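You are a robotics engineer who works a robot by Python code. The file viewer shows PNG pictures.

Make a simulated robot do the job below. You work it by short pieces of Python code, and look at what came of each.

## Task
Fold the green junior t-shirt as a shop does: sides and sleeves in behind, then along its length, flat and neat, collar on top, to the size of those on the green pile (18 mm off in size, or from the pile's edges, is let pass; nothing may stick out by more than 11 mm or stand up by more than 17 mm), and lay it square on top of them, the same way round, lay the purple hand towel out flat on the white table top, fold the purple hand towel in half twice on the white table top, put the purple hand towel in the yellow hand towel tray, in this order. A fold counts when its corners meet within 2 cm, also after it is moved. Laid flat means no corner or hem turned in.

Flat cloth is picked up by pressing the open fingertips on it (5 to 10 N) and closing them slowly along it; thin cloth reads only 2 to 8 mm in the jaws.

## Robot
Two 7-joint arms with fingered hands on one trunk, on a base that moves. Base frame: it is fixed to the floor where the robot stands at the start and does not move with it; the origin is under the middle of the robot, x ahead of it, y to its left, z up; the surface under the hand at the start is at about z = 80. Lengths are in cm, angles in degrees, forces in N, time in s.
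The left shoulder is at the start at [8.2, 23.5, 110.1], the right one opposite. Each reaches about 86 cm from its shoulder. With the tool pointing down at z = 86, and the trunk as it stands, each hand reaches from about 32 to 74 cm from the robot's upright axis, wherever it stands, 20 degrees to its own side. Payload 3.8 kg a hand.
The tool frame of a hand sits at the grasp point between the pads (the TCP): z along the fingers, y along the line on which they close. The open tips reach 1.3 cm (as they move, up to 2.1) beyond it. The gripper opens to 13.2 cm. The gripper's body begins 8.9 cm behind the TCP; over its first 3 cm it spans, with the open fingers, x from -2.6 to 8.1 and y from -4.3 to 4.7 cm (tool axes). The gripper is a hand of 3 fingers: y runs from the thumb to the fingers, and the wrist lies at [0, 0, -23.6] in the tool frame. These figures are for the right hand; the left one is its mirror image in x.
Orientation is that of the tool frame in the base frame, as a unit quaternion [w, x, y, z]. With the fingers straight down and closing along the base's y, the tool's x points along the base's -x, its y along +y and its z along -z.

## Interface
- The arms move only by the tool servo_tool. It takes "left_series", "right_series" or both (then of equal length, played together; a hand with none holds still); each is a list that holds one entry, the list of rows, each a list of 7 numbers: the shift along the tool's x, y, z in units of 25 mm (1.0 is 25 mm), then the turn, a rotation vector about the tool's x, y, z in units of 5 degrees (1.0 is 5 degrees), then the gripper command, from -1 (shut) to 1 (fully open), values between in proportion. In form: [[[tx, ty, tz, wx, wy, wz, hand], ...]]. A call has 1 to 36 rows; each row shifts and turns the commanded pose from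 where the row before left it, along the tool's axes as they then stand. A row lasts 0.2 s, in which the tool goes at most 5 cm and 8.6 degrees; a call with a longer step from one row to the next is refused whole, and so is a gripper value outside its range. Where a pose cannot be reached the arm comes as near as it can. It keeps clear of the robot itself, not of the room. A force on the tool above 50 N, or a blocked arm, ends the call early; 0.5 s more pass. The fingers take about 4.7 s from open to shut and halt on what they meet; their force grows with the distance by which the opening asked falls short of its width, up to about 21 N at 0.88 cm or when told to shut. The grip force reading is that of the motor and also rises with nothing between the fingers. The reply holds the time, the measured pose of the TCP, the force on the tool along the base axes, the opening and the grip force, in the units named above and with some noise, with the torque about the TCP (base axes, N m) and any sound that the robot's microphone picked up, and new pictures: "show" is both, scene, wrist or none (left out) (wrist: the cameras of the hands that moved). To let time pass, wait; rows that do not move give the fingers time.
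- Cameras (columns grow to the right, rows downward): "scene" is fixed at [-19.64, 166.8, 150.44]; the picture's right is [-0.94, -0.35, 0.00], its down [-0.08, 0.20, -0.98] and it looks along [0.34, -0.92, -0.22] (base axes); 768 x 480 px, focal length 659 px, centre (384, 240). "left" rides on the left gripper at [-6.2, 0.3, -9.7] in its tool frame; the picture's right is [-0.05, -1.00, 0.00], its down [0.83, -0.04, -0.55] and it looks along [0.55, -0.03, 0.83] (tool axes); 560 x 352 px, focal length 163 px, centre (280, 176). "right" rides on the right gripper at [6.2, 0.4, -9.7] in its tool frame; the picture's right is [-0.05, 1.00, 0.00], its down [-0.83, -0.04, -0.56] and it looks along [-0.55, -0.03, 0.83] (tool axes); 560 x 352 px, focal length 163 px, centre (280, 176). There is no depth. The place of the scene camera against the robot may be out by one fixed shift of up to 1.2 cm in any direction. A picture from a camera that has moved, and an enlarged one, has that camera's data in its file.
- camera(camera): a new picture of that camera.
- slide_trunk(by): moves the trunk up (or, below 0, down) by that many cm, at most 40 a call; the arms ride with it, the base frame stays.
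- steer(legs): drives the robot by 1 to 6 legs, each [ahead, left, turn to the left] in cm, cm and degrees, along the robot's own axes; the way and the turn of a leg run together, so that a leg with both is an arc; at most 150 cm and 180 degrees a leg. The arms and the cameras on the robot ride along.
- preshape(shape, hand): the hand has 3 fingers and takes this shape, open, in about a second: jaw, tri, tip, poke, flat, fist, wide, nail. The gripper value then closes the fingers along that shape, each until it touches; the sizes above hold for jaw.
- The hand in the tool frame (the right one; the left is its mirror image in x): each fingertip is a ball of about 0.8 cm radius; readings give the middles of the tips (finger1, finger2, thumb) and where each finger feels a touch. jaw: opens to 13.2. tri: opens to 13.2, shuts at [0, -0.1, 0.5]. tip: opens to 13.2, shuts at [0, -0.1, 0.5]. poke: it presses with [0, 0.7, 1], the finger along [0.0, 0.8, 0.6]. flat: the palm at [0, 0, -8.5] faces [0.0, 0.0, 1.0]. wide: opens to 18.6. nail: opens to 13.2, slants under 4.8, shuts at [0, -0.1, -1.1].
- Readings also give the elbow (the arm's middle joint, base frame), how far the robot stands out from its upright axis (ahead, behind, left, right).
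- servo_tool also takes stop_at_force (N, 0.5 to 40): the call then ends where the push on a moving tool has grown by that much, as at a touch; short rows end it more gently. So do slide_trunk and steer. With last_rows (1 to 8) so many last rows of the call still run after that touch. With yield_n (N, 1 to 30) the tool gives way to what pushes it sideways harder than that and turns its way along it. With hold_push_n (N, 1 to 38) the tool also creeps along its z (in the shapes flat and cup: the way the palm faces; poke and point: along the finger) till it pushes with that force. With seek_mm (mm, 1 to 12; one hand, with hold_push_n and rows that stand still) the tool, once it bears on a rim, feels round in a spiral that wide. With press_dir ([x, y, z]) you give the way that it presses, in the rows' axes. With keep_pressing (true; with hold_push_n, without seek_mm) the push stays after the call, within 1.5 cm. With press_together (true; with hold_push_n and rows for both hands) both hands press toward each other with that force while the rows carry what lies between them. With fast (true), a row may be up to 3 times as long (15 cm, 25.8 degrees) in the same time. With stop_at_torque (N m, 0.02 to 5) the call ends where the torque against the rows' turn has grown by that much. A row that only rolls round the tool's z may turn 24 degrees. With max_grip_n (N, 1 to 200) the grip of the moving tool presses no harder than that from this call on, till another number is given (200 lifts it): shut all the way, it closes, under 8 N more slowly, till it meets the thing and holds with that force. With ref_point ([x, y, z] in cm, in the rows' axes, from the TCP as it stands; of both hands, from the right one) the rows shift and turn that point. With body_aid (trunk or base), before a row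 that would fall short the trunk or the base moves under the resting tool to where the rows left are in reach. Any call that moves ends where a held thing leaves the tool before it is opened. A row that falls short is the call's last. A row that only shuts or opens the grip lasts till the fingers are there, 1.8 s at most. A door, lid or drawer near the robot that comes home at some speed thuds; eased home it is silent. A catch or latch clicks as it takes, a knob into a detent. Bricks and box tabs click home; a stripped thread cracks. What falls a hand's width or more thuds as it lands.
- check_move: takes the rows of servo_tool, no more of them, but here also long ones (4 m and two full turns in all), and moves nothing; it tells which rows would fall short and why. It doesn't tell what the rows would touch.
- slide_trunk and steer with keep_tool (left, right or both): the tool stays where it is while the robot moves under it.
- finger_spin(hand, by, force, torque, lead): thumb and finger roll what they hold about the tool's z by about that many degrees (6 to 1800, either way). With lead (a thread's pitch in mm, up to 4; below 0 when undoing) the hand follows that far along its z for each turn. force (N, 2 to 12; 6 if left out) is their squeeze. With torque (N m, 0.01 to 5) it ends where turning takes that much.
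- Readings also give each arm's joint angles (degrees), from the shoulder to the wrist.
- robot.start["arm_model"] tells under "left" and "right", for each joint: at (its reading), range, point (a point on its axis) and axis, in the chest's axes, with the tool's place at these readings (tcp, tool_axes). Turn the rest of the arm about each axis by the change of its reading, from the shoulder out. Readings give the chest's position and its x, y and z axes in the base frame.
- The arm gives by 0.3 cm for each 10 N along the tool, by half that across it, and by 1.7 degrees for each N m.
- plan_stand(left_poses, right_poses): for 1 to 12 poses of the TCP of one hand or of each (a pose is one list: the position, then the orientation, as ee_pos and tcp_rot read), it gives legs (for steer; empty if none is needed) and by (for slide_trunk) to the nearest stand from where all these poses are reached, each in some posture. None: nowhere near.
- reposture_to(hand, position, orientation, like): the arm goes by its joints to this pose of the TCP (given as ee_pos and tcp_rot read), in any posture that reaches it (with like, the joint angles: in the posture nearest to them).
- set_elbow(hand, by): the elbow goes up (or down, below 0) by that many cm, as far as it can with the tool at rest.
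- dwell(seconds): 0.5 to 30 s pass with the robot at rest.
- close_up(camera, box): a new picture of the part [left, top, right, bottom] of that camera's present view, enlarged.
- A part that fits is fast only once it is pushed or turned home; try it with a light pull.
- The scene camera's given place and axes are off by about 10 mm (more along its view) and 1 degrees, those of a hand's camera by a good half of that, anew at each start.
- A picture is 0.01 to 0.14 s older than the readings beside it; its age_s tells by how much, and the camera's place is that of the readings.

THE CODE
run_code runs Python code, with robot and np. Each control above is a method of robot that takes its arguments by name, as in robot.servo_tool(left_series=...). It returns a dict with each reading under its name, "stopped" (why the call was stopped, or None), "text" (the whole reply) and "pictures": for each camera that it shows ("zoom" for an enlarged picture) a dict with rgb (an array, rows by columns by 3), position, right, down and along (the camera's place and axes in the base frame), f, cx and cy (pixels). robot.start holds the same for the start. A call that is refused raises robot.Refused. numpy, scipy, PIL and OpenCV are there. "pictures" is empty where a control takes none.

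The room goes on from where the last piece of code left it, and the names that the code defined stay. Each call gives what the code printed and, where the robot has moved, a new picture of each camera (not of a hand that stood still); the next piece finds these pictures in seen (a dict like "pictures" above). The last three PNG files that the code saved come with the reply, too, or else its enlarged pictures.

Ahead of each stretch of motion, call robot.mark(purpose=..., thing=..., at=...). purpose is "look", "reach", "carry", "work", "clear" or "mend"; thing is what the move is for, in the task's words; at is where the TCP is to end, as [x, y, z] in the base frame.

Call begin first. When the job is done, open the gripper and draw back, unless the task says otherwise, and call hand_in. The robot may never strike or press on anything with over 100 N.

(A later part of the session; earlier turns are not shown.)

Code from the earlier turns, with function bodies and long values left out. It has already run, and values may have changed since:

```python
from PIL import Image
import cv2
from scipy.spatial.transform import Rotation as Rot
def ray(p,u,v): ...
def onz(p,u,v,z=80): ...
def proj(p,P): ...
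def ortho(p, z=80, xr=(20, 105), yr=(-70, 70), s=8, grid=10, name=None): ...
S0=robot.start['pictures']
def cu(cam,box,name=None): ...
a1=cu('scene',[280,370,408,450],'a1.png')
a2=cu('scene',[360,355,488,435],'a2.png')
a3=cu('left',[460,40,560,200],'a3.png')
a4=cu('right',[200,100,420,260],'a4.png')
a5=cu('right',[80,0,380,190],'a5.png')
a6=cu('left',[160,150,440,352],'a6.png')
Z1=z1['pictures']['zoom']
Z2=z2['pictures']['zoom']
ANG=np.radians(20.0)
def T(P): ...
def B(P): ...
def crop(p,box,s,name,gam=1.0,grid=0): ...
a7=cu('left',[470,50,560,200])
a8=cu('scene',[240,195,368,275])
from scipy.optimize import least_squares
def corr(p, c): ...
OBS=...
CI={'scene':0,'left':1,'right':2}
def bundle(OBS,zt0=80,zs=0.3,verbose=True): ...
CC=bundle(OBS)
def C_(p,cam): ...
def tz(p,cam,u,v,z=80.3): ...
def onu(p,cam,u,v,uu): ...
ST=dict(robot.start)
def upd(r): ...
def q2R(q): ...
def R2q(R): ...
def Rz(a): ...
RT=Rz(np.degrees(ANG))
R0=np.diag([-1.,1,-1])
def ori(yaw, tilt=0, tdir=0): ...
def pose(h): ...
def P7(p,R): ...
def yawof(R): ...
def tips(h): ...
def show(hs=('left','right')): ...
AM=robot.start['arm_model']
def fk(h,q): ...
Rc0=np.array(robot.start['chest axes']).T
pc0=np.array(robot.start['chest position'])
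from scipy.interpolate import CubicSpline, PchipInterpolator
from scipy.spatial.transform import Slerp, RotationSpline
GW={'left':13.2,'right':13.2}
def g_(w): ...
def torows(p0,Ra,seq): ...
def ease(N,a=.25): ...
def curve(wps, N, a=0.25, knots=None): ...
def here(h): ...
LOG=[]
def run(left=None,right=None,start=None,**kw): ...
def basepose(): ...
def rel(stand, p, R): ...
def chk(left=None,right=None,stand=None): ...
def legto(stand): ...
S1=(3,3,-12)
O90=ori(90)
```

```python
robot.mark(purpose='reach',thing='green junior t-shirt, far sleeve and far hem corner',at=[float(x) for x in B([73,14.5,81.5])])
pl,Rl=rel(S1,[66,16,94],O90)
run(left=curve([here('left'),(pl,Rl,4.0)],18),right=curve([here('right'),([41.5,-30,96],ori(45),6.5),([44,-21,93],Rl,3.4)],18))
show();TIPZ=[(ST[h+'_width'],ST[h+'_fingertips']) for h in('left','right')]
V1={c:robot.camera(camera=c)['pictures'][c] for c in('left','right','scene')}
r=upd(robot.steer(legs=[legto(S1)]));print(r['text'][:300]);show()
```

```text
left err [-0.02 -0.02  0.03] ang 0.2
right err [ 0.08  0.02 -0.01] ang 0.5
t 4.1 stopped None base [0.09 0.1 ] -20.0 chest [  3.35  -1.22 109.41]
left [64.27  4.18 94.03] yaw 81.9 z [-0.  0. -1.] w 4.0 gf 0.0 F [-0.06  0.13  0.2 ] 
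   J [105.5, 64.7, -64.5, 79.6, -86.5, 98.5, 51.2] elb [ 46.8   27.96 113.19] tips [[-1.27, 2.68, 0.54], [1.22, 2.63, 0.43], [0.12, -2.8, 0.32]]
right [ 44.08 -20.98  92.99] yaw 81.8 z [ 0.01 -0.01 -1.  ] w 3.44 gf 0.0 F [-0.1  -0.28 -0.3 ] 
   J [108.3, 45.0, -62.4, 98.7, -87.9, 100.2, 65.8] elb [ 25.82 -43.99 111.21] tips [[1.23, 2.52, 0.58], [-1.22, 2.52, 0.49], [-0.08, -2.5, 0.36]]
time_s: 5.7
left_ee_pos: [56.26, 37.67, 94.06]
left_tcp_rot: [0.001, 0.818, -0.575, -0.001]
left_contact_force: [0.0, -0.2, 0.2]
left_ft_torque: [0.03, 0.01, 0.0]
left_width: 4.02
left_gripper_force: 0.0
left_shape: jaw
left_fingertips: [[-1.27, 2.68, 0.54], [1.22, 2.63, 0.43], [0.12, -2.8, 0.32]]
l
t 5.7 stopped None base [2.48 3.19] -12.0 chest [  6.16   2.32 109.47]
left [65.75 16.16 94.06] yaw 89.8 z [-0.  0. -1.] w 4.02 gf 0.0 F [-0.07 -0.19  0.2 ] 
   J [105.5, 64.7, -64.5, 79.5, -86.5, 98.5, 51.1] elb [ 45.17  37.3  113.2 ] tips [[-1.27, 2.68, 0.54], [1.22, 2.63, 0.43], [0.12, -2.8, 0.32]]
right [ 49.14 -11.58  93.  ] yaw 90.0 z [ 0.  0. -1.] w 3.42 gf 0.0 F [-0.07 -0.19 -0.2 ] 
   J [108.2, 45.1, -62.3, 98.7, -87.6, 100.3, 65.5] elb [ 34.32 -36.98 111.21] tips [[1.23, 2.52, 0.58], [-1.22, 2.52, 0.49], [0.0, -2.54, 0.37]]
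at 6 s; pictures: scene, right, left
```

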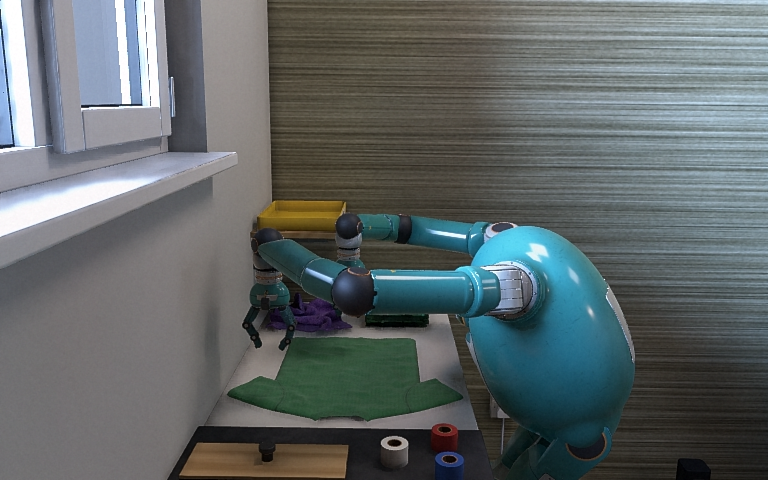

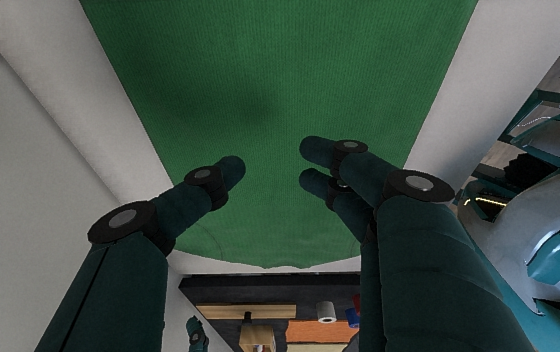

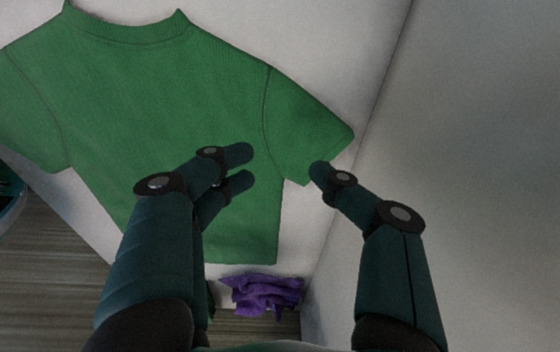

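```python
def orthoT(p,cam,z=80.3,ur=(15,85),vr=(-35,35),s=12,grid=5,name=None,gam=0.75):
    q=C_(p,cam)
    H=int((ur[1]-ur[0])*s);W=int((vr[1]-vr[0])*s)
    X=ur[1]-(np.arange(H)+.5)/s; Y=vr[1]-(np.arange(W)+.5)/s
    P=B(np.stack(np.broadcast_arrays(X[:,None],Y[None,:],np.full((1,1),float(z))),-1))
    uv,a=proj(q,P);uv[a<=0]=-10
    im=cv2.remap(np.ascontiguousarray(p['rgb']),(uv[...,0]-.5).astype(np.float32),(uv[...,1]-.5).astype(np.float32),cv2.INTER_CUBIC)
    im=(255*(im/255.)**gam).astype(np.uint8)
    if grid:
        ov=im.copy()
        for x in range(int(np.ceil(ur[0]/grid))*grid,int(ur[1])+1,grid):
            r=int((ur[1]-x)*s); cv2.line(ov,(0,r),(W,r),(255,255,0),1)
            for I in(im,ov):cv2.putText(I,str(x),(2,r-2),0,.45,(255,60,0),1)
        for y in range(int(np.ceil(vr[0]/grid))*grid,int(vr[1])+1,grid):
            c=int((vr[1]-y)*s); cv2.line(ov,(c,0),(c,H),(255,255,0),1)
            for I in(im,ov):cv2.putText(I,str(y),(c+2,12),0,.45,(255,60,0),1)
        im=cv2.addWeighted(im,.7,ov,.3,0)
    if name: Image.fromarray(im).save(name)
    return im
V2=dict(seen)
b1=cu('left',[0,0,380,290]); b2=cu('right',[100,150,420,352]); 
Image.fromarray(np.hstack([orthoT(V1['left'],'left',s=9),orthoT(V2['left'],'left',s=9)])).save('c1.png')
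Image.fromarray(np.hstack([orthoT(V1['right'],'right',s=9),orthoT(V2['right'],'right',s=9)])).save('c2.png')
s1=cu('scene',[240,180,400,280],'c3.png')
```

```text
at 6 s; pictures: c1.png, c2.png, c3.png
```

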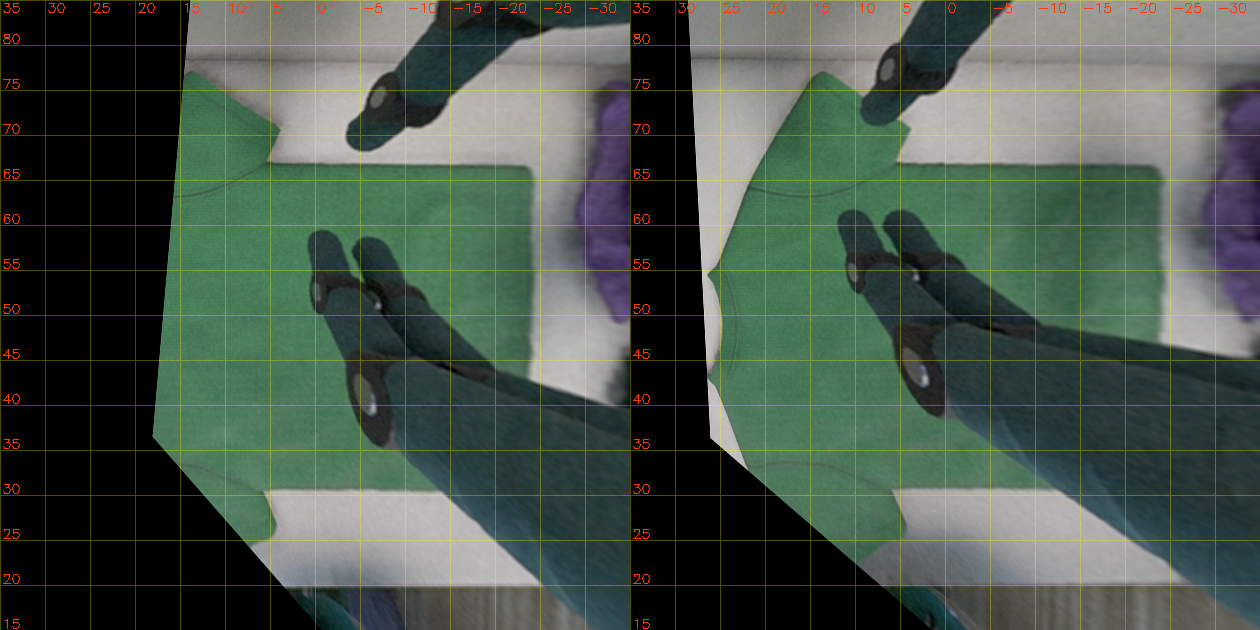

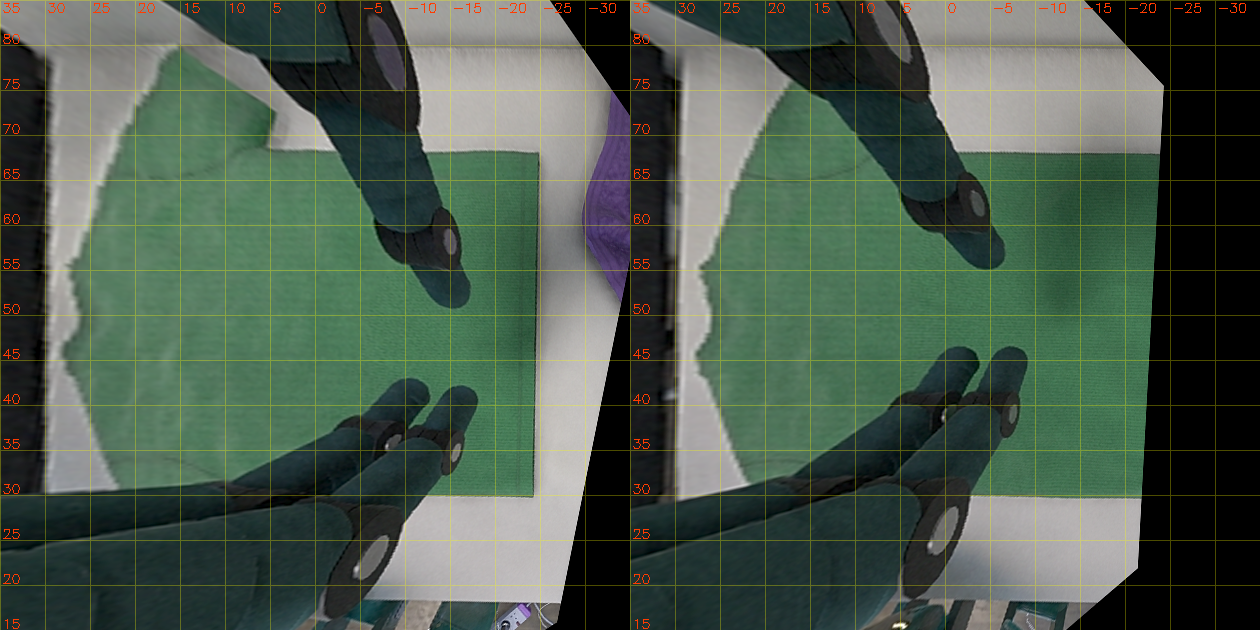

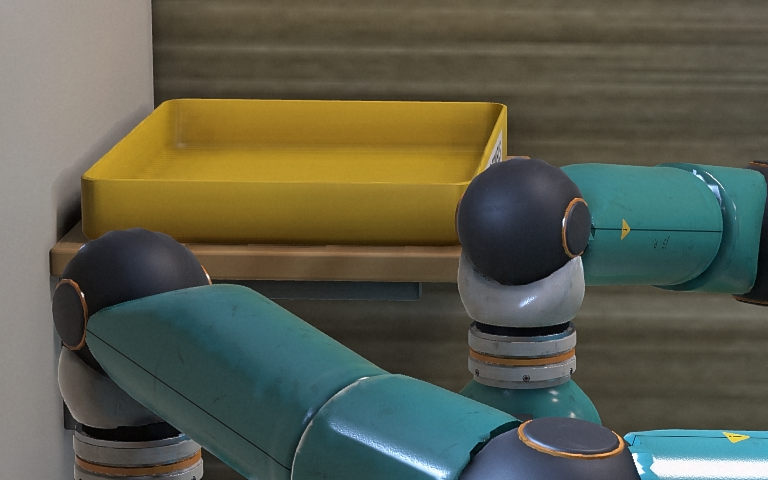

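```python
def back(p,cam,x,y,s=9,z=80.3,u1=85,v1=35):
    uv,_=proj(C_(p,cam),B([u1-y/s,v1-x/s,z]));return (cam,p,float(uv[0]),float(uv[1]))
add={'tipF':[back(V1['left'],'left',190,71),back(V2['left'],'left',193,71),('scene',Z1,73,317)],
'slF':[back(V1['left'],'left',281,129),back(V2['left'],'left',280,129),back(V1['right'],'right',276,112),('scene',Z1,158,267)],
'armF':[back(V1['left'],'left',268,162),back(V2['left'],'left',267,162),back(V1['right'],'right',268,149),('scene',Z1,195,277)],
'hemF':[back(V1['left'],'left',531,168),back(V2['left'],'left',530,168),back(V1['right'],'right',539,153),('scene',Z1,240,171)],
'hemN':[back(V1['right'],'right',533,497)],
'armN':[back(V1['left'],'left',264,491),back(V2['left'],'left',261,490)],
'neckF':[back(V2['left'],'left',77,275)],
'neckN':[back(V2['left'],'left',77,378),('scene',a1,527,311)]}
for k,v in add.items():
    if k in OBS: OBS[k]=(OBS[k][0],OBS[k][1]+v)
    else: OBS[k]=(.3,v)
CC=bundle(OBS,zs=1.0)
fl=cu('left',[200,120,360,220]);fr=cu('right',[200,110,360,210])
for h,p in(('left',fl),('right',fr)):
    im=p['rgb'].copy()
    for q,col in((p,(255,0,0)),(C_(p,h),(255,255,0))):
        for t in tips(h):
            uv,a=proj(q,B(t));cv2.circle(im,tuple(int(round(x)) for x in uv),int(.8*p['f']/a),col,1)
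    Image.fromarray(cv2.resize((255*(im/255.)**.6).astype(np.uint8),None,fx=1.6,fy=1.6)).save(h+'_t.png')
```

```text
cost 21.68095922530084 zt 79.70510237538474
[[-0.1   0.28 -0.48 -0.59 -1.58  0.78]
 [-0.34 -0.29 -0.43  0.2   0.15 -0.16]
 [-0.46  0.49 -0.19  0.4  -0.    1.32]]
hemN [ 29.85 -23.84  79.96]
armN [29.81  6.   79.98]
slN [25.72  4.51 80.2 ]
tipN [19.77 14.7  79.94]
neckF [54.4  26.99 79.97]
tow [ 49.11 -33.27  80.27]
pNF [ 40.18 -32.99  84.13]
pNN [ 29.51 -33.26  84.24]
pSN [ 25.14 -36.07  84.59]
pSF [ 44.87 -35.42  84.87]
p2NF [ 40.02 -32.3   82.09]
p2NN [ 29.39 -32.93  82.15]
p3NF [ 39.97 -33.39  80.15]
p3NN [ 29.39 -33.4   80.21]
tipF [77.25 14.33 79.89]
slF [70.87  4.17 80.2 ]
armF [67.04  5.5  79.99]
hemF [ 66.5  -24.04  80.04]
neckN [42.65 26.96 79.92]
at 6 s; pictures: left_t.png, right_t.png
```

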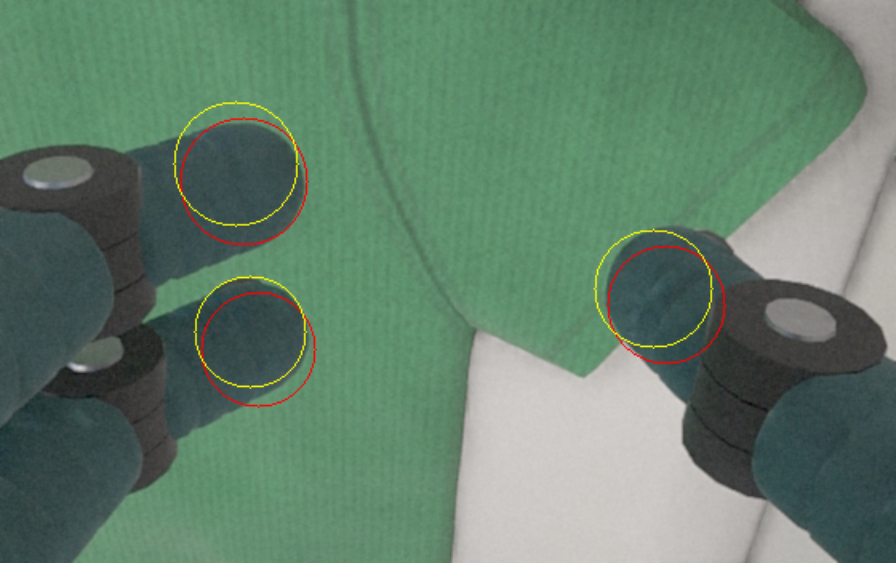

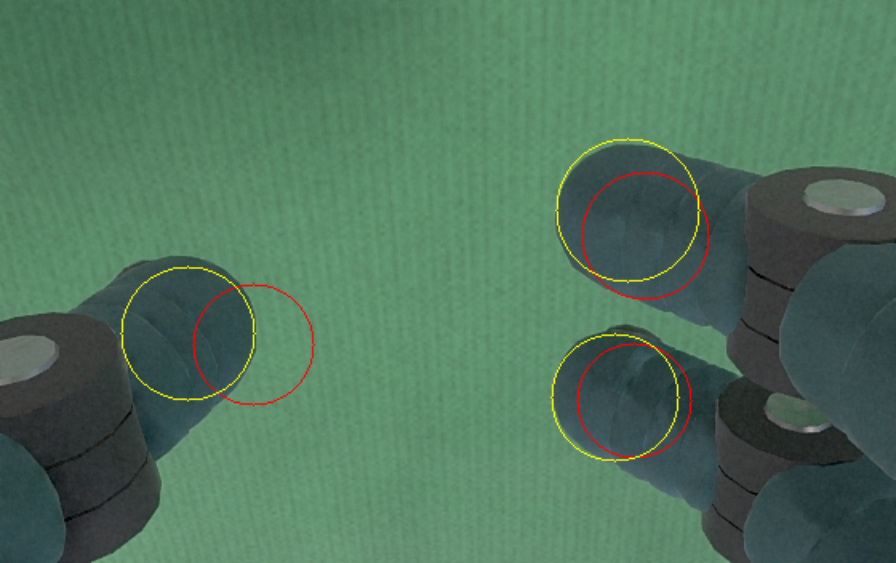

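```python
KN=[]
def addtips(h,p,px):
    tp=tips(h);uv,_=proj(C_(p,h),B(tp))
    for u,v in px:
        i=np.argmin(np.linalg.norm(uv-[u,v],axis=1));KN.append((h,p,u,v,B(tp[i])))
addtips('left',fl,np.array([(240,185),(253,337),(664,287)])/1.6)
addtips('right',fr,np.array([(189,326),(628,213),(616,393)])/1.6)
def bundle(OBS,zt0=80,zs=0.6,verbose=True):
    names=list(OBS)
    x0=np.concatenate([CC['scene'],CC['left'],CC['right'],[zt0]]+[onz(OBS[n][1][-1][1],*OBS[n][1][-1][2:4],82) for n in names])
    def res(x):
        C=x[:18].reshape(3,6);zt=x[18];P=x[19:].reshape(-1,3);r=[]
        r+=list(C[0]/np.array([.8,.8,.8,1.2,1.2,1.8]))+list(C[1]/np.array([.6]*3+[.5,.5,1]))+list(C[2]/np.array([.6]*3+[.5,.5,1]))+[(zt-zt0)/zs]
        for n,Pn in zip(names,P):
            zo,ob=OBS[n]
            if zo is not None:r.append((Pn[2]-zt-zo)/.15)
            for cam,p,u,v in ob:
                uv,a=proj(corr(p,C[CI[cam]]),Pn)
                r+=list((uv-[u,v])*a/p['f']/(.1 if cam=='scene' else .25))
        for cam,p,u,v,Pn in KN:
            uv,a=proj(corr(p,C[CI[cam]]),Pn);r+=list((uv-[u,v])*a/p['f']/(.08 if cam!='scene' else .25))
        return np.array(r)
    s=least_squares(res,x0,loss='soft_l1')
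    C=s.x[:18].reshape(3,6)
    if verbose:
        print('cost',s.cost,'zt',s.x[18]);print(C)
        for n,Pn in zip(names,s.x[19:].reshape(-1,3)):print(n,T(Pn))
    return {k:C[i] for k,i in CI.items()}
CC=bundle(OBS)
def onv(p,cam,u,v,vv):
    q=C_(p,cam);o=T(q['position']);d=T(ray(q,u,v));return o+d*(vv-o[1])/d[1]
print('shelf',onu(s1,'scene',50,250,78.5),onu(s1,'scene',50,276,78.5))
print('shelf far-right corner',onv(s1,'scene',528,157,-63),'bracket end',onv(s1,'scene',420,300,-30),'tray',onv(s1,'scene',83,180,-30),onv(s1,'scene',470,183,-30),onv(s1,'scene',507,104,-61),onv(s1,'scene',165,100,-61))
Image.fromarray(np.hstack([orthoT(V2['left'],'left',z=80.1,s=9),orthoT(V1['right'],'right',z=80.1,s=9)])).save('c1.png')
```

```text
cost 18.09381354420356 zt 79.69765600553674
[[-0.09  0.33 -0.51 -0.78 -1.42  1.23]
 [-0.41 -0.24 -0.39  0.11  0.06 -0.12]
 [-0.45  0.58 -0.28  0.37  0.03  1.33]]
hemN [ 29.89 -23.81  79.94]
armN [29.88  6.04 79.98]
slN [25.78  4.45 80.18]
tipN [19.89 14.77 79.95]
neckF [54.41 26.99 79.96]
tow [ 49.11 -33.26  80.23]
pNF [ 40.21 -32.98  84.08]
pNN [ 29.55 -33.23  84.19]
pSN [ 25.18 -36.04  84.57]
pSF [ 44.87 -35.42  84.8 ]
p2NF [ 40.03 -32.28  82.04]
p2NN [ 29.43 -32.89  82.11]
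p3NF [ 39.98 -33.37  80.1 ]
p3NN [ 29.42 -33.36  80.18]
tipF [77.17 14.37 79.87]
slF [70.83  4.2  80.22]
armF [66.96  5.55 79.99]
hemF [ 66.44 -23.97  80.03]
neckN [42.7  26.97 79.93]
shelf [ 78.5  -26.1  111.71] [ 78.5  -25.84 110.15]
shelf far-right corner [ 51.43 -63.   111.12] bracket end [ 56.39 -30.   107.95] tray [ 77.12 -30.   115.32] [ 53.25 -30.   115.38] [ 52.82 -61.   115.29] [ 77.19 -61.   115.33]
at 6 s; pictures: c1.png
```

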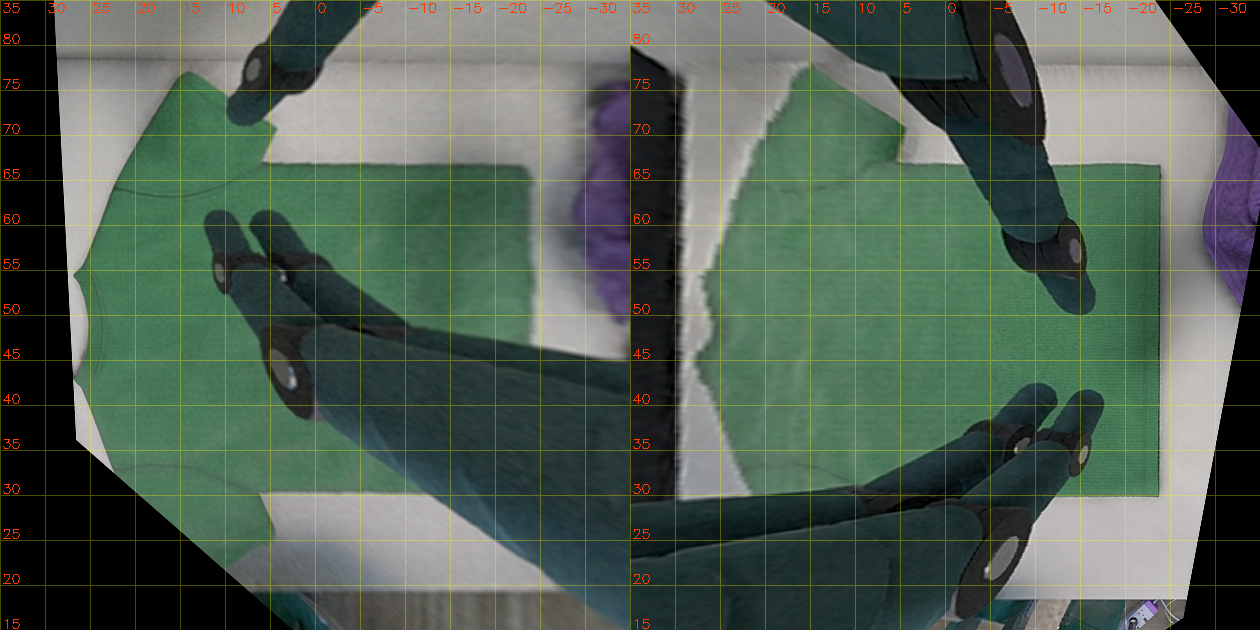

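```python
s2=cu('scene',[210,265,338,355])
crop(s2,[100,0,600,480],2,'c3.png',.6,20)
print(s2['rgb'].shape,proj(C_(s2,'scene'),B(tips('left')))[0],proj(C_(s2,'scene'),B([[78.3,16.16,z] for z in (94,100,105)]))[0])
```

```text
(480, 768, 3) [[425.47 439.76]
 [433.14 416.35]
 [306.1  422.07]] [[ 83.93 415.15]
 [ 77.77 285.66]
 [ 72.56 176.05]]
at 6 s; pictures: c3.png
```

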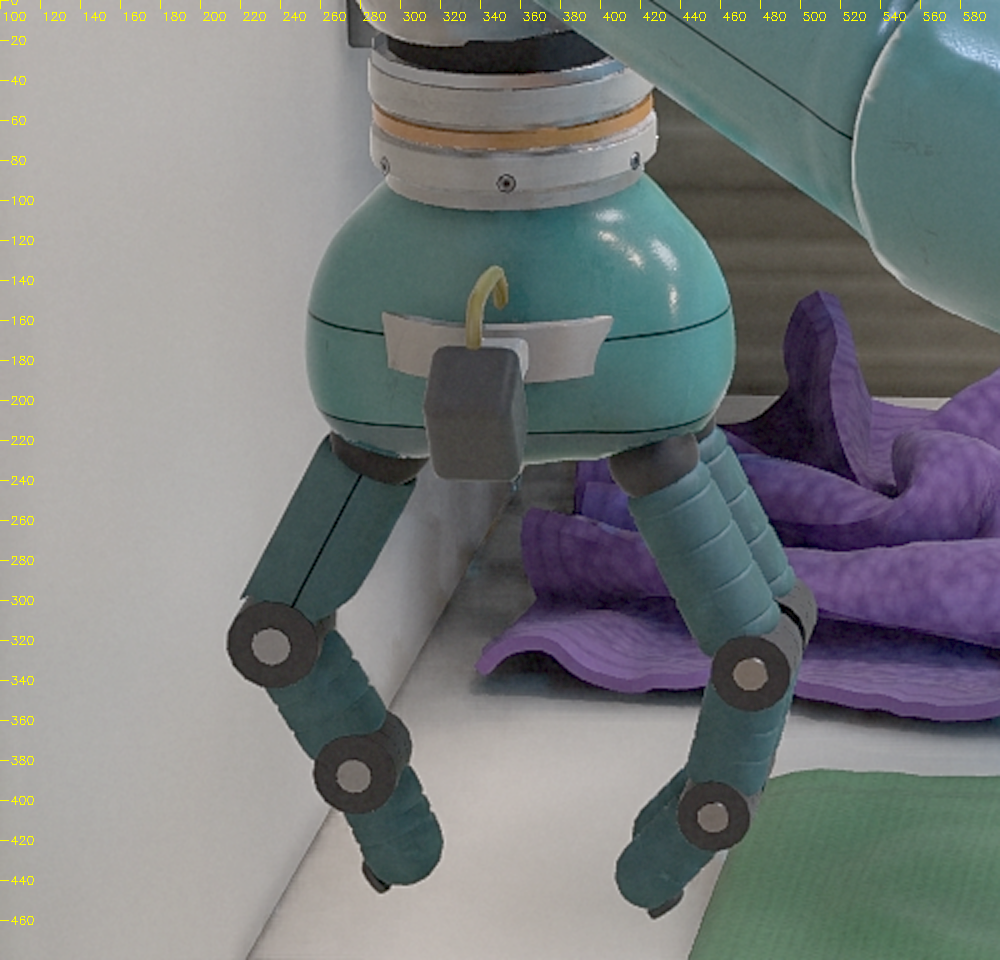

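```python
robot.mark(purpose='reach',thing='green junior t-shirt, far sleeve and far hem corner',at=[float(x) for x in B([71.3,14.0,81.3])])
upd(robot.set_elbow(hand='right',by=-6));show(['right'])
run(left=curve([here('left'),([70.8,14.2,84],O90,3.6)],8),right=curve([here('right'),([59.5,-18,84],O90,3.4)],8));show()
```

```text
t 6.7 stopped None base [2.49 3.21] -12.0 chest [  6.2    2.36 109.38]
right [ 49.16 -11.53  92.96] yaw 90.0 z [ 0. -0. -1.] w 3.42 gf 0.0 F [-0.42 -0.27 -0.3 ] 
   J [98.3, 38.2, -46.8, 98.3, -97.4, 113.1, 65.0] elb [ 34.85 -35.24 105.29] tips [[1.23, 2.52, 0.58], [-1.22, 2.52, 0.49], [0.0, -2.54, 0.37]]
left err [-2.09  0.86  4.12] ang 0.3
right err [-4.31  2.8   3.87] ang 0.1
STOPPED stopped in row 6 (right hand): the arm was blocked (forearm on something outside); the commanded pose is now the measured one
t 8.3 stopped stopped in row 6 (right hand): the arm was blocked (forearm on something outside); the commanded pose is now the measured one base [2.49 3.21] -12.0 chest [  6.19   2.39 109.39]
left [68.71 15.06 88.12] yaw 89.8 z [-0.  0. -1.] w 3.82 gf 0.0 F [ 0.03  0.09 -0.1 ] 
   J [102.2, 58.5, -66.7, 70.7, -90.4, 93.0, 46.7] elb [ 46.27  34.77 110.31] tips [[-1.19, 2.59, 0.48], [1.17, 2.59, 0.48], [-0.02, -2.75, 0.33]]
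right [ 55.19 -15.2   87.87] yaw 90.0 z [ 0. -0. -1.] w 3.42 gf 0.0 F [-0.22 -0.03  0.  ] 
   J [101.8, 42.0, -60.5, 84.7, -96.6, 98.9, 51.3] elb [ 34.53 -36.42 107.2 ] tips [[1.23, 2.52, 0.58], [-1.22, 2.52, 0.49], [0.0, -2.54, 0.37]]
at 8 s; pictures: scene, right, left
```

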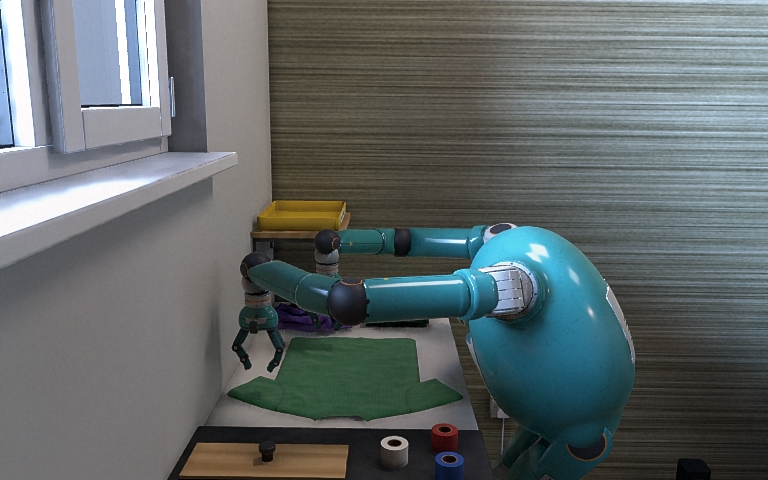

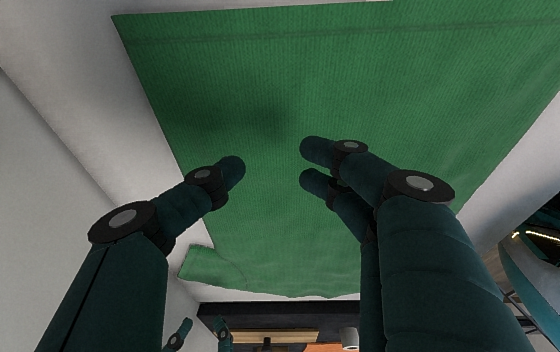

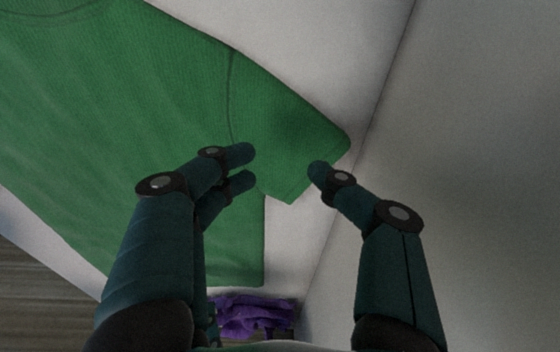

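```python
print(LOG[-1]['text'][-600:])
s3=cu('scene',[245,185,373,265])
crop(s3,[0,0,768,480],1.5,'c3.png',.6,20)
def chest(): return RT.T@np.array(ST['chest axes']).T,T(ST['chest position'])
def armpts(h,q=None,ch=None):
    Rc,pc=ch or chest();p,R,pts=fk(h,ST[h+'_joint angles'] if q is None else q);return pts@Rc.T+pc,Rc@p+pc,Rc@R
print(armpts('right')[0])
print(proj(C_(s3,'scene'),B(armpts('right')[0]))[0])
```

```text
right_elbow: [44.9, -22.41, 107.2]
left joints allow a turn about the tool's z of: [210.0, -120.0]
right joints allow a turn about the tool's z of: [120.0, -220.0]
the right forearm leant on something, up to 18 N
trunk travel left (down, up): [-39.3, 8.8]
robot x, y, heading: [1.24, 3.87, 8.0]
stands out: [69.0, 28.0, 47.0, 39.0]
chest position: [5.0, 4.36, 109.39]
chest axes: [[0.9, 0.1264, -0.4172], [-0.1391, 0.9903, -0.0001], [0.4131, 0.0581, 0.9088]]
stops so far: 1
stopped in row 6 (right hand): the arm was blocked (forearm on something outside); the commanded pose is now the measured one
[[  4.35 -15.   108.56]
 [  5.8  -21.62 109.86]
 [ 13.94 -26.77 108.92]
 [ 34.51 -36.36 107.22]
 [ 42.71 -30.8  108.36]
 [ 55.19 -15.18 111.48]
 [ 55.2  -15.19 105.98]]
[[1597.69  415.69]
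 [1542.86  355.71]
 [1357.43  349.12]
 [ 932.06  335.85]
 [ 770.4   336.16]
 [ 492.71  341.44]
 [ 493.59  457.4 ]]
at 8 s; pictures: c3.png
```

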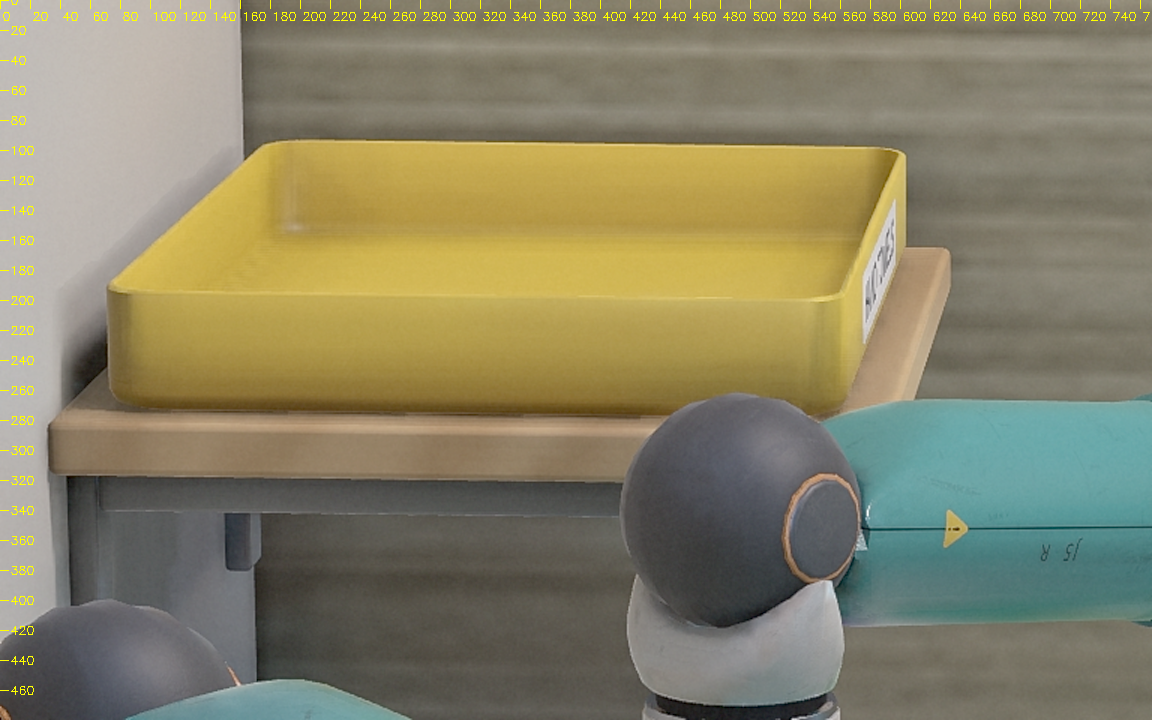

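```python
def jac(h,q):
    m=AM[h];R=np.eye(3);t=np.zeros(3);pts=[];ax=[]
    for i in range(7):
        pt=np.array(m['point'][i]);a=np.array(m['axis'][i])/np.linalg.norm(m['axis'][i]);pts.append(R@pt+t);ax.append(R@a)
        Ri=Rot.from_rotvec(a*np.radians(q[i]-m['at'][i])).as_matrix();t=R@(pt-Ri@pt)+t;R=R@Ri
    p=R@np.array(m['tcp'])+t;Rt=R@np.array(m['tool_axes']).T
    J=np.array([np.concatenate([np.cross(a,p-c),a*20]) for a,c in zip(ax,pts)]).T
    return p,Rt,J
def ikstep(h,q,p,R,ch,it=6):
    Rc,pc=ch;pt=Rc.T@(np.array(p)-pc);Rt=Rc.T@R;q=np.array(q,float);rg=np.array(AM[h]['range'])
    for k in range(it):
        p0,Ra,J=jac(h,q);e=np.concatenate([pt-p0,20*Rot.from_matrix(Rt@Ra.T).as_rotvec()])
        Jp=J.T@np.linalg.inv(J@J.T+.5*np.eye(6));dq=np.degrees(Jp@e)
        push=np.maximum(0,rg[:,0]+12-q)-np.maximum(0,q-rg[:,1]+12)
        dq+=(np.eye(7)-np.linalg.pinv(J)@J)@push*.8
        q=np.clip(q+dq*min(1,15/max(1e-6,np.abs(dq).max())),rg[:,0],rg[:,1])
    p0,Ra,J=jac(h,q)
    return q,np.linalg.norm(pt-p0)
BOX={'shelf':([51.0,-64,110],[79,-25.8,111.8]),'bracket':([55.5,-31,107.8],[79,-27,110]),'brk2':([76,-31,99],[79,-27,110]),'brk3':([55.5,-63,107.8],[79,-58,110]),'tray':([52.5,-62,111.8],[77.5,-27,116]),
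 'wall':([78.3,-200,0],[100,200,300]),'rwall':([-200,-100,0],[100,-65,300]),'table':([18.5,-61,70],[79,30,79.7]),'pile':([24.8,-58.5,79],[45.2,-33,85])}
def dbox(P,b): return np.linalg.norm(np.maximum(0,np.maximum(np.array(b[0])-P,P-np.array(b[1]))),axis=-1)
def spheres(h,q,ch):
    pts,p,R=armpts(h,q,ch);S=[]
    for a,b,r,nm in((pts[1],pts[3],5.2,'upper'),(pts[3],pts[4],4.6,'fore'),(pts[4],pts[5],3.9,'fore'),(pts[5],p-R[:,2]*15,3.8,'wrist')):
        for t in np.linspace(0,1,9):S.append((a+(b-a)*t,r,nm))
    sx=1 if h=='right' else -1
    for y in(-1.8,1.8):S.append((p+R@[0,y,-11],3.0,'palm'))
    S.append((p+R@[6.6*sx,.3,-10.3],2.2,'cam'))
    return S
def chest_at(stand,dz=0):
    Rc,pc=chest();p,R=pc,Rc
    if stand is not None:
        b=basepose();Q=Rz(stand[2]-b[2]);p=Q@(pc-[b[0],b[1],0])+[stand[0],stand[1],0];R=Q@Rc
    return R,p+[0,0,dz]
def sim(left=None,right=None,stand=None,q0=None,dz=0,skip=(),quiet=False):
    ch=chest_at(stand,dz);out={};SS={}
    for h,s in(('left',left),('right',right)):
        if s is None: SS[h]=None;continue
        q=np.array((q0 or {}).get(h,ST[h+'_joint angles']),float);best={};emax=0;SS[h]=[];Q=[]
        for i,x in enumerate(s):
            q,e=ikstep(h,q,x[0],x[1],ch);emax=max(emax,e);S=spheres(h,q,ch);SS[h].append(S);Q.append(q)
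            P=np.array([a[0] for a in S]);r=np.array([a[1] for a in S])
            for k,b in BOX.items():
                if k in skip: continue
                d=dbox(P,b)-r;j=d.argmin()
                if d[j]<best.get(k,(99,))[0]:best[k]=(round(float(d[j]),1),i,S[j][2])
        out[h]=q;Q=np.array(Q)
        if not quiet:print(h,'ikerr %.1f'%emax,'q',q.round(0),'elb',armpts(h,q,ch)[0][3],{k:v for k,v in best.items() if v[0]<6},'\n    qmin',Q.min(0).round(0),'qmax',Q.max(0).round(0))
    for h in SS:
        if SS[h] is None: SS[h]=[spheres(h,(q0 or {}).get(h,ST[h+'_joint angles']),ch)]*max(len(left or []),len(right or []))
    m=(99,)
    for i,(A,Bb) in enumerate(zip(SS['left'],SS['right'])):
        d=np.linalg.norm(np.array([a[0] for a in A])[:,None]-np.array([a[0] for a in Bb])[None],axis=-1)-np.array([a[1] for a in A])[:,None]-np.array([a[1] for a in Bb])[None]
        if d.min()<m[0]:j=np.unravel_index(d.argmin(),d.shape);m=(round(float(d.min()),1),i,A[j[0]][2],Bb[j[1]][2])
    if not quiet:print('  arm-arm',m)
    return out
# test on the last move
sim(left=curve([([65.75,16.16,94.06],O90,4),([68.71,15.06,88.12],O90,4)],6),right=curve([([49.16,-11.53,92.96],O90,4),([55.19,-15.2,87.87],O90,4)],6),q0={'left':[105.5,64.7,-64.5,79.5,-86.5,98.5,51.1],'right':[98.3,38.2,-46.8,98.3,-97.4,113.1,65.0]})
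show()
print('plan')
sim(right=curve([here('right'),([56,-13.8,84],O90,3.4),([59,-15,82.2],O90,3.4)],6))
sim(right=curve([here('right'),([56,-13.8,84],O90,3.4),([59,-15,82.2],O90,3.4),([63.5,-21.8,81.2],O90,3.4)],12))
print('tray check',proj(C_(s3,'scene'),onz(C_(a8,'scene'),103,131,115.3))[0])
```

```text
left ikerr 0.0 q [102.  59. -67.  71. -90.  93.  47.] elb [ 46.28  34.81 110.34] {'wall': (4.8, 5, 'palm')} 
    qmin [102.  59. -67.  71. -90.  93.  47.] qmax [105.  64. -65.  79. -87.  98.  51.]
right ikerr 0.0 q [101.  42. -60.  85. -97.  99.  51.] elb [ 34.5  -36.33 107.05] {'shelf': (-0.4, 5, 'fore'), 'bracket': (3.8, 5, 'fore'), 'tray': (1.8, 5, 'fore')} 
    qmin [101.  42. -60.  85. -97.  99.  51.] qmax [103.  43. -56.  98. -92. 105.  64.]
  arm-arm (24.6, 0, 'fore', 'fore')
t 8.3 stopped stopped in row 6 (right hand): the arm was blocked (forearm on something outside); the commanded pose is now the measured one base [2.49 3.21] -12.0 chest [  6.19   2.39 109.39]
left [68.71 15.06 88.12] yaw 89.8 z [-0.  0. -1.] w 3.82 gf 0.0 F [ 0.03  0.09 -0.1 ] 
   J [102.2, 58.5, -66.7, 70.7, -90.4, 93.0, 46.7] elb [ 46.27  34.77 110.31] tips [[-1.19, 2.59, 0.48], [1.17, 2.59, 0.48], [-0.02, -2.75, 0.33]]
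right [ 55.19 -15.2   87.87] yaw 90.0 z [ 0. -0. -1.] w 3.42 gf 0.0 F [-0.22 -0.03  0.  ] 
   J [101.8, 42.0, -60.5, 84.7, -96.6, 98.9, 51.3] elb [ 34.53 -36.42 107.2 ] tips [[1.23, 2.52, 0.58], [-1.22, 2.52, 0.49], [0.0, -2.54, 0.37]]
plan
right ikerr 0.0 q [ 100.   36.  -64.   72. -101.   93.   44.] elb [ 35.51 -33.48 104.87] {'shelf': (-0.1, 0, 'fore'), 'bracket': (2.9, 5, 'fore'), 'tray': (2.2, 0, 'fore')} 
    qmin [  99.   36.  -64.   72. -101.   93.   44.] qmax [101.  41. -61.  85. -97.  98.  52.]
  arm-arm (23.7, 3, 'wrist', 'fore')
right ikerr 0.0 q [ 101.   35.  -64.   54. -101.   90.   28.] elb [ 35.77 -32.98 105.29] {'shelf': (-0.3, 0, 'fore'), 'bracket': (-0.7, 11, 'fore'), 'tray': (2.0, 0, 'fore')} 
    qmin [ 100.   35.  -64.   54. -101.   90.   28.] qmax [102.  42. -61.  85. -97.  99.  52.]
  arm-arm (23.7, 4, 'wrist', 'fore')
tray check [ 73.11 190.91]
at 8 s; pictures: none, as the robot has not moved
```

```python
def simelbow(h,q,by,stand=None):
    ch=chest_at(stand);pts,p,R=armpts(h,q,ch);z0=pts[3][2];q=np.array(q,float)
    for k in range(200):
        J=jac(h,q)[2];n=np.linalg.svd(J)[2][-1]
        dz=armpts(h,q+n*.5,ch)[0][3][2]-armpts(h,q,ch)[0][3][2]
        q=q+n*np.sign(dz*by)*.7
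        p0,Ra,J=jac(h,q);Rc,pc=ch
        e=np.concatenate([Rc.T@(p-pc)-p0,20*Rot.from_matrix(Rc.T@R@Ra.T).as_rotvec()]);q+=np.degrees(np.linalg.pinv(J)@e)
        if abs(armpts(h,q,ch)[0][3][2]-z0)>=abs(by):break
    return q
o=sim(right=curve([here('right'),([55.5,-14.2,85],O90,3.4),([58.5,-14,82.5],O90,3.4)],6))
q=simelbow('right',o['right'],-6);print(q)
o=sim(right=curve([([58.5,-14,82.5],O90,3.4),([63.5,-21.8,82],O90,3.4),([62,-21.8,81],O90,3.4)],8),q0={'right':q})
for tl in(0,15,30):
    print('tilt',tl)
    o2=sim(right=curve([([62,-21.8,81],O90,0),([60,-21.8,84.3],ori(90,tl*.3,0),0),([57,-21.8,85],ori(90,tl*.6,0),0),([54.3,-21.8,82],ori(90,tl,0),0),([50,-21.8,82],ori(90,tl,0),0),([44,-16,88],ori(90,tl,0),0)],20),q0=o)
```

```text
right ikerr 0.0 q [ 100.   35.  -64.   73. -101.   93.   46.] elb [ 35.62 -33.22 104.92] {'shelf': (-0.2, 0, 'fore'), 'bracket': (3.5, 5, 'fore'), 'tray': (2.1, 0, 'fore')} 
    qmin [ 100.   35.  -64.   73. -101.   93.   46.] qmax [101.  42. -61.  85. -97.  98.  52.]
  arm-arm (23.1, 5, 'wrist', 'fore')
[  89.85   27.1   -41.86   72.49 -119.88  106.91   40.5 ]
right ikerr 0.0 q [  92.   32.  -45.   61. -117.  100.   28.] elb [ 34.64 -33.22 100.77] {'shelf': (1.6, 4, 'fore'), 'bracket': (0.1, 5, 'fore'), 'tray': (3.7, 4, 'fore')} 
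    qmin [  92.   28.  -45.   54. -117.   99.   25.] qmax [  95.   32.  -45.   70. -117.  105.   40.]
  arm-arm (23.5, 0, 'wrist', 'fore')
tilt 0
right ikerr 0.0 q [ 93.  52. -54. 114. -94. 103.  68.] elb [ 30.58 -41.91 105.08] {'shelf': (-1.0, 5, 'fore'), 'bracket': (-1.2, 4, 'fore'), 'tray': (1.1, 5, 'fore')} 
    qmin [  82.   33.  -54.   61. -117.  100.   28.] qmax [ 93.  52. -44. 114. -94. 104.  68.]
  arm-arm (29.7, 0, 'wrist', 'fore')
tilt 15
right ikerr 0.0 q [  86.   53.  -48.  127. -109.  103.   73.] elb [ 28.79 -43.2  102.35] {'shelf': (-0.5, 5, 'fore'), 'bracket': (-0.8, 3, 'fore'), 'tray': (1.7, 5, 'fore'), 'pile': (5.7, 12, 'upper')} 
    qmin [  71.   33.  -48.   61. -123.   98.   28.] qmax [  92.   53.  -38.  127. -109.  104.   73.]
  arm-arm (29.8, 0, 'wrist', 'fore')
tilt 30
right ikerr 0.0 q [  78.   53.  -46.  139. -128.  104.   76.] elb [ 26.85 -43.93  99.19] {'shelf': (0.0, 4, 'fore'), 'bracket': (-0.5, 3, 'fore'), 'tray': (2.2, 4, 'fore'), 'pile': (4.7, 15, 'upper')} 
    qmin [  64.   33.  -46.   62. -136.   89.   28.] qmax [  92.   55.  -39.  139. -117.  105.   76.]
  arm-arm (29.8, 0, 'wrist', 'fore')
at 8 s; pictures: none, as the robot has not moved
```

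```python
print(onu(s3,'scene',45,400,78.4),onu(s3,'scene',33,300,78.4),onv(s3,'scene',300,340,-28.3),onv(s3,'scene',300,320,-26))
BOX['bracket']=([55.8,-31,108.1],[79,-28,110]);BOX['brk2']=([76,-31,99],[79,-28,110])
def tryp(stand,vg,tl,el=-5):
    print('---',stand,vg,tl)
    o=sim(right=curve([here('right'),([55.5,-13.5,85],O90,3.4),([58.5,-13,82.5],O90,3.4)],6),stand=stand,quiet=True)
    q=simelbow('right',o['right'],el,stand) if el else o['right']
    o=sim(right=curve([([58.5,-13,82.5],O90,3.4),([63.5,vg,82],O90,3.4),([62,vg,81],O90,3.4)],8),q0={'right':q},stand=stand)
    o2=sim(right=curve([([62,vg,81],O90,0),([60.5,vg,83.6],ori(90,tl,-60),0),([57.5,vg,84.5],ori(90,tl,-40),0),([54.3,vg,82],ori(90,tl*.8,0),0),([50,vg,82],ori(90,tl*.8,0),0),([44,-14,88],ori(90,tl*.5,0),0)],20),q0=o,stand=stand)
tryp(None,-20,18);tryp(None,-20,18,0);tryp((2.5,11,-12),-20.5,18);tryp((2.5,11,-12),-20.5,18,0)
```

```text
[ 78.4  -27.62 105.48] [ 78.4  -25.59 110.95] [ 65.86 -28.3  108.49] [ 65.52 -26.   110.01]
--- None -20 18
right ikerr 0.0 q [  93.   31.  -47.   61. -116.   99.   30.] elb [ 35.04 -32.44 101.09] {'shelf': (2.1, 4, 'fore'), 'bracket': (1.6, 5, 'fore'), 'tray': (4.1, 4, 'fore')} 
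    qmin [  93.   28.  -47.   54. -116.   99.   27.] qmax [  96.   31.  -47.   70. -116.  103.   41.]
  arm-arm (22.5, 0, 'wrist', 'fore')
right ikerr 0.0 q [  91.   49.  -52.  121. -103.  103.   74.] elb [ 30.78 -41.28 103.64] {'shelf': (2.8, 2, 'fore'), 'bracket': (2.5, 0, 'fore'), 'tray': (4.9, 2, 'fore')} 
    qmin [  76.   31.  -55.   61. -125.   95.   30.] qmax [  94.   51.  -45.  122. -103.  104.   74.]
  arm-arm (23.5, 5, 'wrist', 'fore')
--- None -20 18
right ikerr 0.0 q [ 100.   36.  -64.   61. -101.   91.   33.] elb [ 35.42 -33.7  104.88] {'shelf': (0.5, 3, 'fore'), 'bracket': (0.3, 5, 'fore'), 'tray': (2.4, 4, 'fore')} 
    qmin [ 100.   33.  -64.   54. -101.   91.   29.] qmax [ 102.   36.  -64.   70. -101.   93.   44.]
  arm-arm (22.5, 0, 'wrist', 'fore')
right ikerr 0.0 q [  97.   53.  -60.  122. -100.   96.   76.] elb [ 30.78 -42.04 107.17] {'shelf': (0.6, 4, 'fore'), 'bracket': (1.1, 0, 'fore'), 'tray': (2.9, 3, 'fore')} 
    qmin [  89.   36.  -70.   61. -113.   84.   33.] qmax [ 103.   59.  -60.  122. -100.   96.   76.]
  arm-arm (23.5, 5, 'wrist', 'fore')
--- (2.5, 11, -12) -20.5 18
right ikerr 0.0 q [  91.   39.  -45.   59. -115.   98.   21.] elb [ 33.39 -28.61 101.49] {'shelf': (2.3, 5, 'fore'), 'bracket': (2.3, 5, 'fore'), 'tray': (4.4, 4, 'fore')} 
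    qmin [  90.   36.  -45.   52. -115.   98.   18.] qmax [  94.   39.  -44.   72. -114.  103.   34.]
  arm-arm (30.0, 0, 'wrist', 'fore')
right ikerr 0.0 q [  81.   60.  -42.  123. -103.  103.   63.] elb [ 25.56 -38.56 102.74] {'shelf': (3.0, 2, 'fore'), 'bracket': (2.8, 0, 'fore'), 'tray': (5.1, 2, 'fore')} 
    qmin [  68.   39.  -50.   59. -125.   93.   21.] qmax [  91.   61.  -36.  123. -103.  104.   63.]
  arm-arm (31.3, 5, 'wrist', 'fore')
--- (2.5, 11, -12) -20.5 18
right ikerr 0.0 q [  97.   43.  -62.   59. -100.   90.   24.] elb [ 33.58 -29.79 105.11] {'shelf': (0.6, 4, 'fore'), 'bracket': (1.2, 5, 'fore'), 'tray': (2.7, 4, 'fore')} 
    qmin [  97.   40.  -63.   52. -100.   90.   20.] qmax [ 100.   43.  -62.   72. -100.   93.   37.]
  arm-arm (30.0, 0, 'wrist', 'fore')
right ikerr 0.0 q [ 92.  67. -57. 123. -97.  92.  65.] elb [ 25.26 -39.68 108.39] {'shelf': (1.1, 3, 'fore'), 'bracket': (1.9, 0, 'fore'), 'tray': (3.5, 2, 'fore')} 
    qmin [  84.   44.  -68.   60. -113.   79.   24.] qmax [ 99.  71. -57. 123. -97.  93.  65.]
  arm-arm (31.3, 5, 'wrist', 'fore')
at 8 s; pictures: none, as the robot has not moved
```

```python
robot.mark(purpose='reach',thing='green junior t-shirt, far sleeve and far hem corner',at=[float(x) for x in B([71.2,14.0,81.3])])
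r=run(left=curve([here('left'),([71.1,14.0,82.3],O90,3.6)],7),right=curve([here('right'),([55.5,-13.5,85],O90,3.4),([58.5,-13,82.5],O90,3.4)],7))
if not r['stopped']:
    upd(robot.set_elbow(hand='right',by=-5));show(['right'])
    s=curve([here('right'),([63.5,-20,82.2],O90,3.4)],8);sim(right=s)
    run(right=s)
show()
```

```text
left err [-0.04 -0.09  0.07] ang 0.4
right err [ 0.04 -0.08  0.02] ang 0.2
t 11.1 stopped None base [2.49 3.21] -12.0 chest [  6.21   2.37 109.37]
right [ 58.5  -13.11  82.5 ] yaw 90.0 z [-0. -0. -1.] w 3.42 gf 0.0 F [-0.15  0.16 -0.1 ] 
   J [93.2, 29.0, -48.8, 72.3, -113.8, 102.9, 43.4] elb [ 35.37 -31.19 100.69] tips [[1.23, 2.52, 0.58], [-1.22, 2.52, 0.49], [0.0, -2.54, 0.37]]
right ikerr 0.0 q [  97.   30.  -49.   54. -114.   98.   27.] elb [ 35.94 -31.2  102.82] {'shelf': (1.8, 7, 'fore'), 'bracket': (1.3, 7, 'fore'), 'tray': (3.9, 7, 'fore')} 
    qmin [  93.   29.  -49.   54. -114.   98.   27.] qmax [  97.   30.  -49.   72. -114.  103.   43.]
  arm-arm (22.2, 0, 'fore', 'fore')
right err [ 0.09  0.07 -0.02] ang 0.2
t 13.2 stopped None base [2.49 3.21] -12.0 chest [  6.2    2.36 109.39]
left [71.08 13.93 82.36] yaw 89.7 z [-0.  0. -1.] w 3.55 gf 0.0 F [0.03 0.09 0.2 ] 
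   J [99.4, 51.5, -68.5, 59.9, -93.2, 87.7, 41.7] elb [ 47.07  31.63 107.5 ] tips [[-1.19, 2.59, 0.48], [1.17, 2.59, 0.48], [-0.01, -2.6, 0.31]]
right [ 63.59 -19.93  82.18] yaw 90.1 z [ 0. -0. -1.] w 3.42 gf 0.0 F [-0.07 -0.19 -0.1 ] 
   J [97.8, 30.5, -51.7, 54.0, -111.7, 96.8, 27.8] elb [ 36.05 -31.32 103.41] tips [[1.23, 2.52, 0.58], [-1.22, 2.52, 0.49], [0.0, -2.54, 0.37]]
at 13 s; pictures: scene, right, left
```

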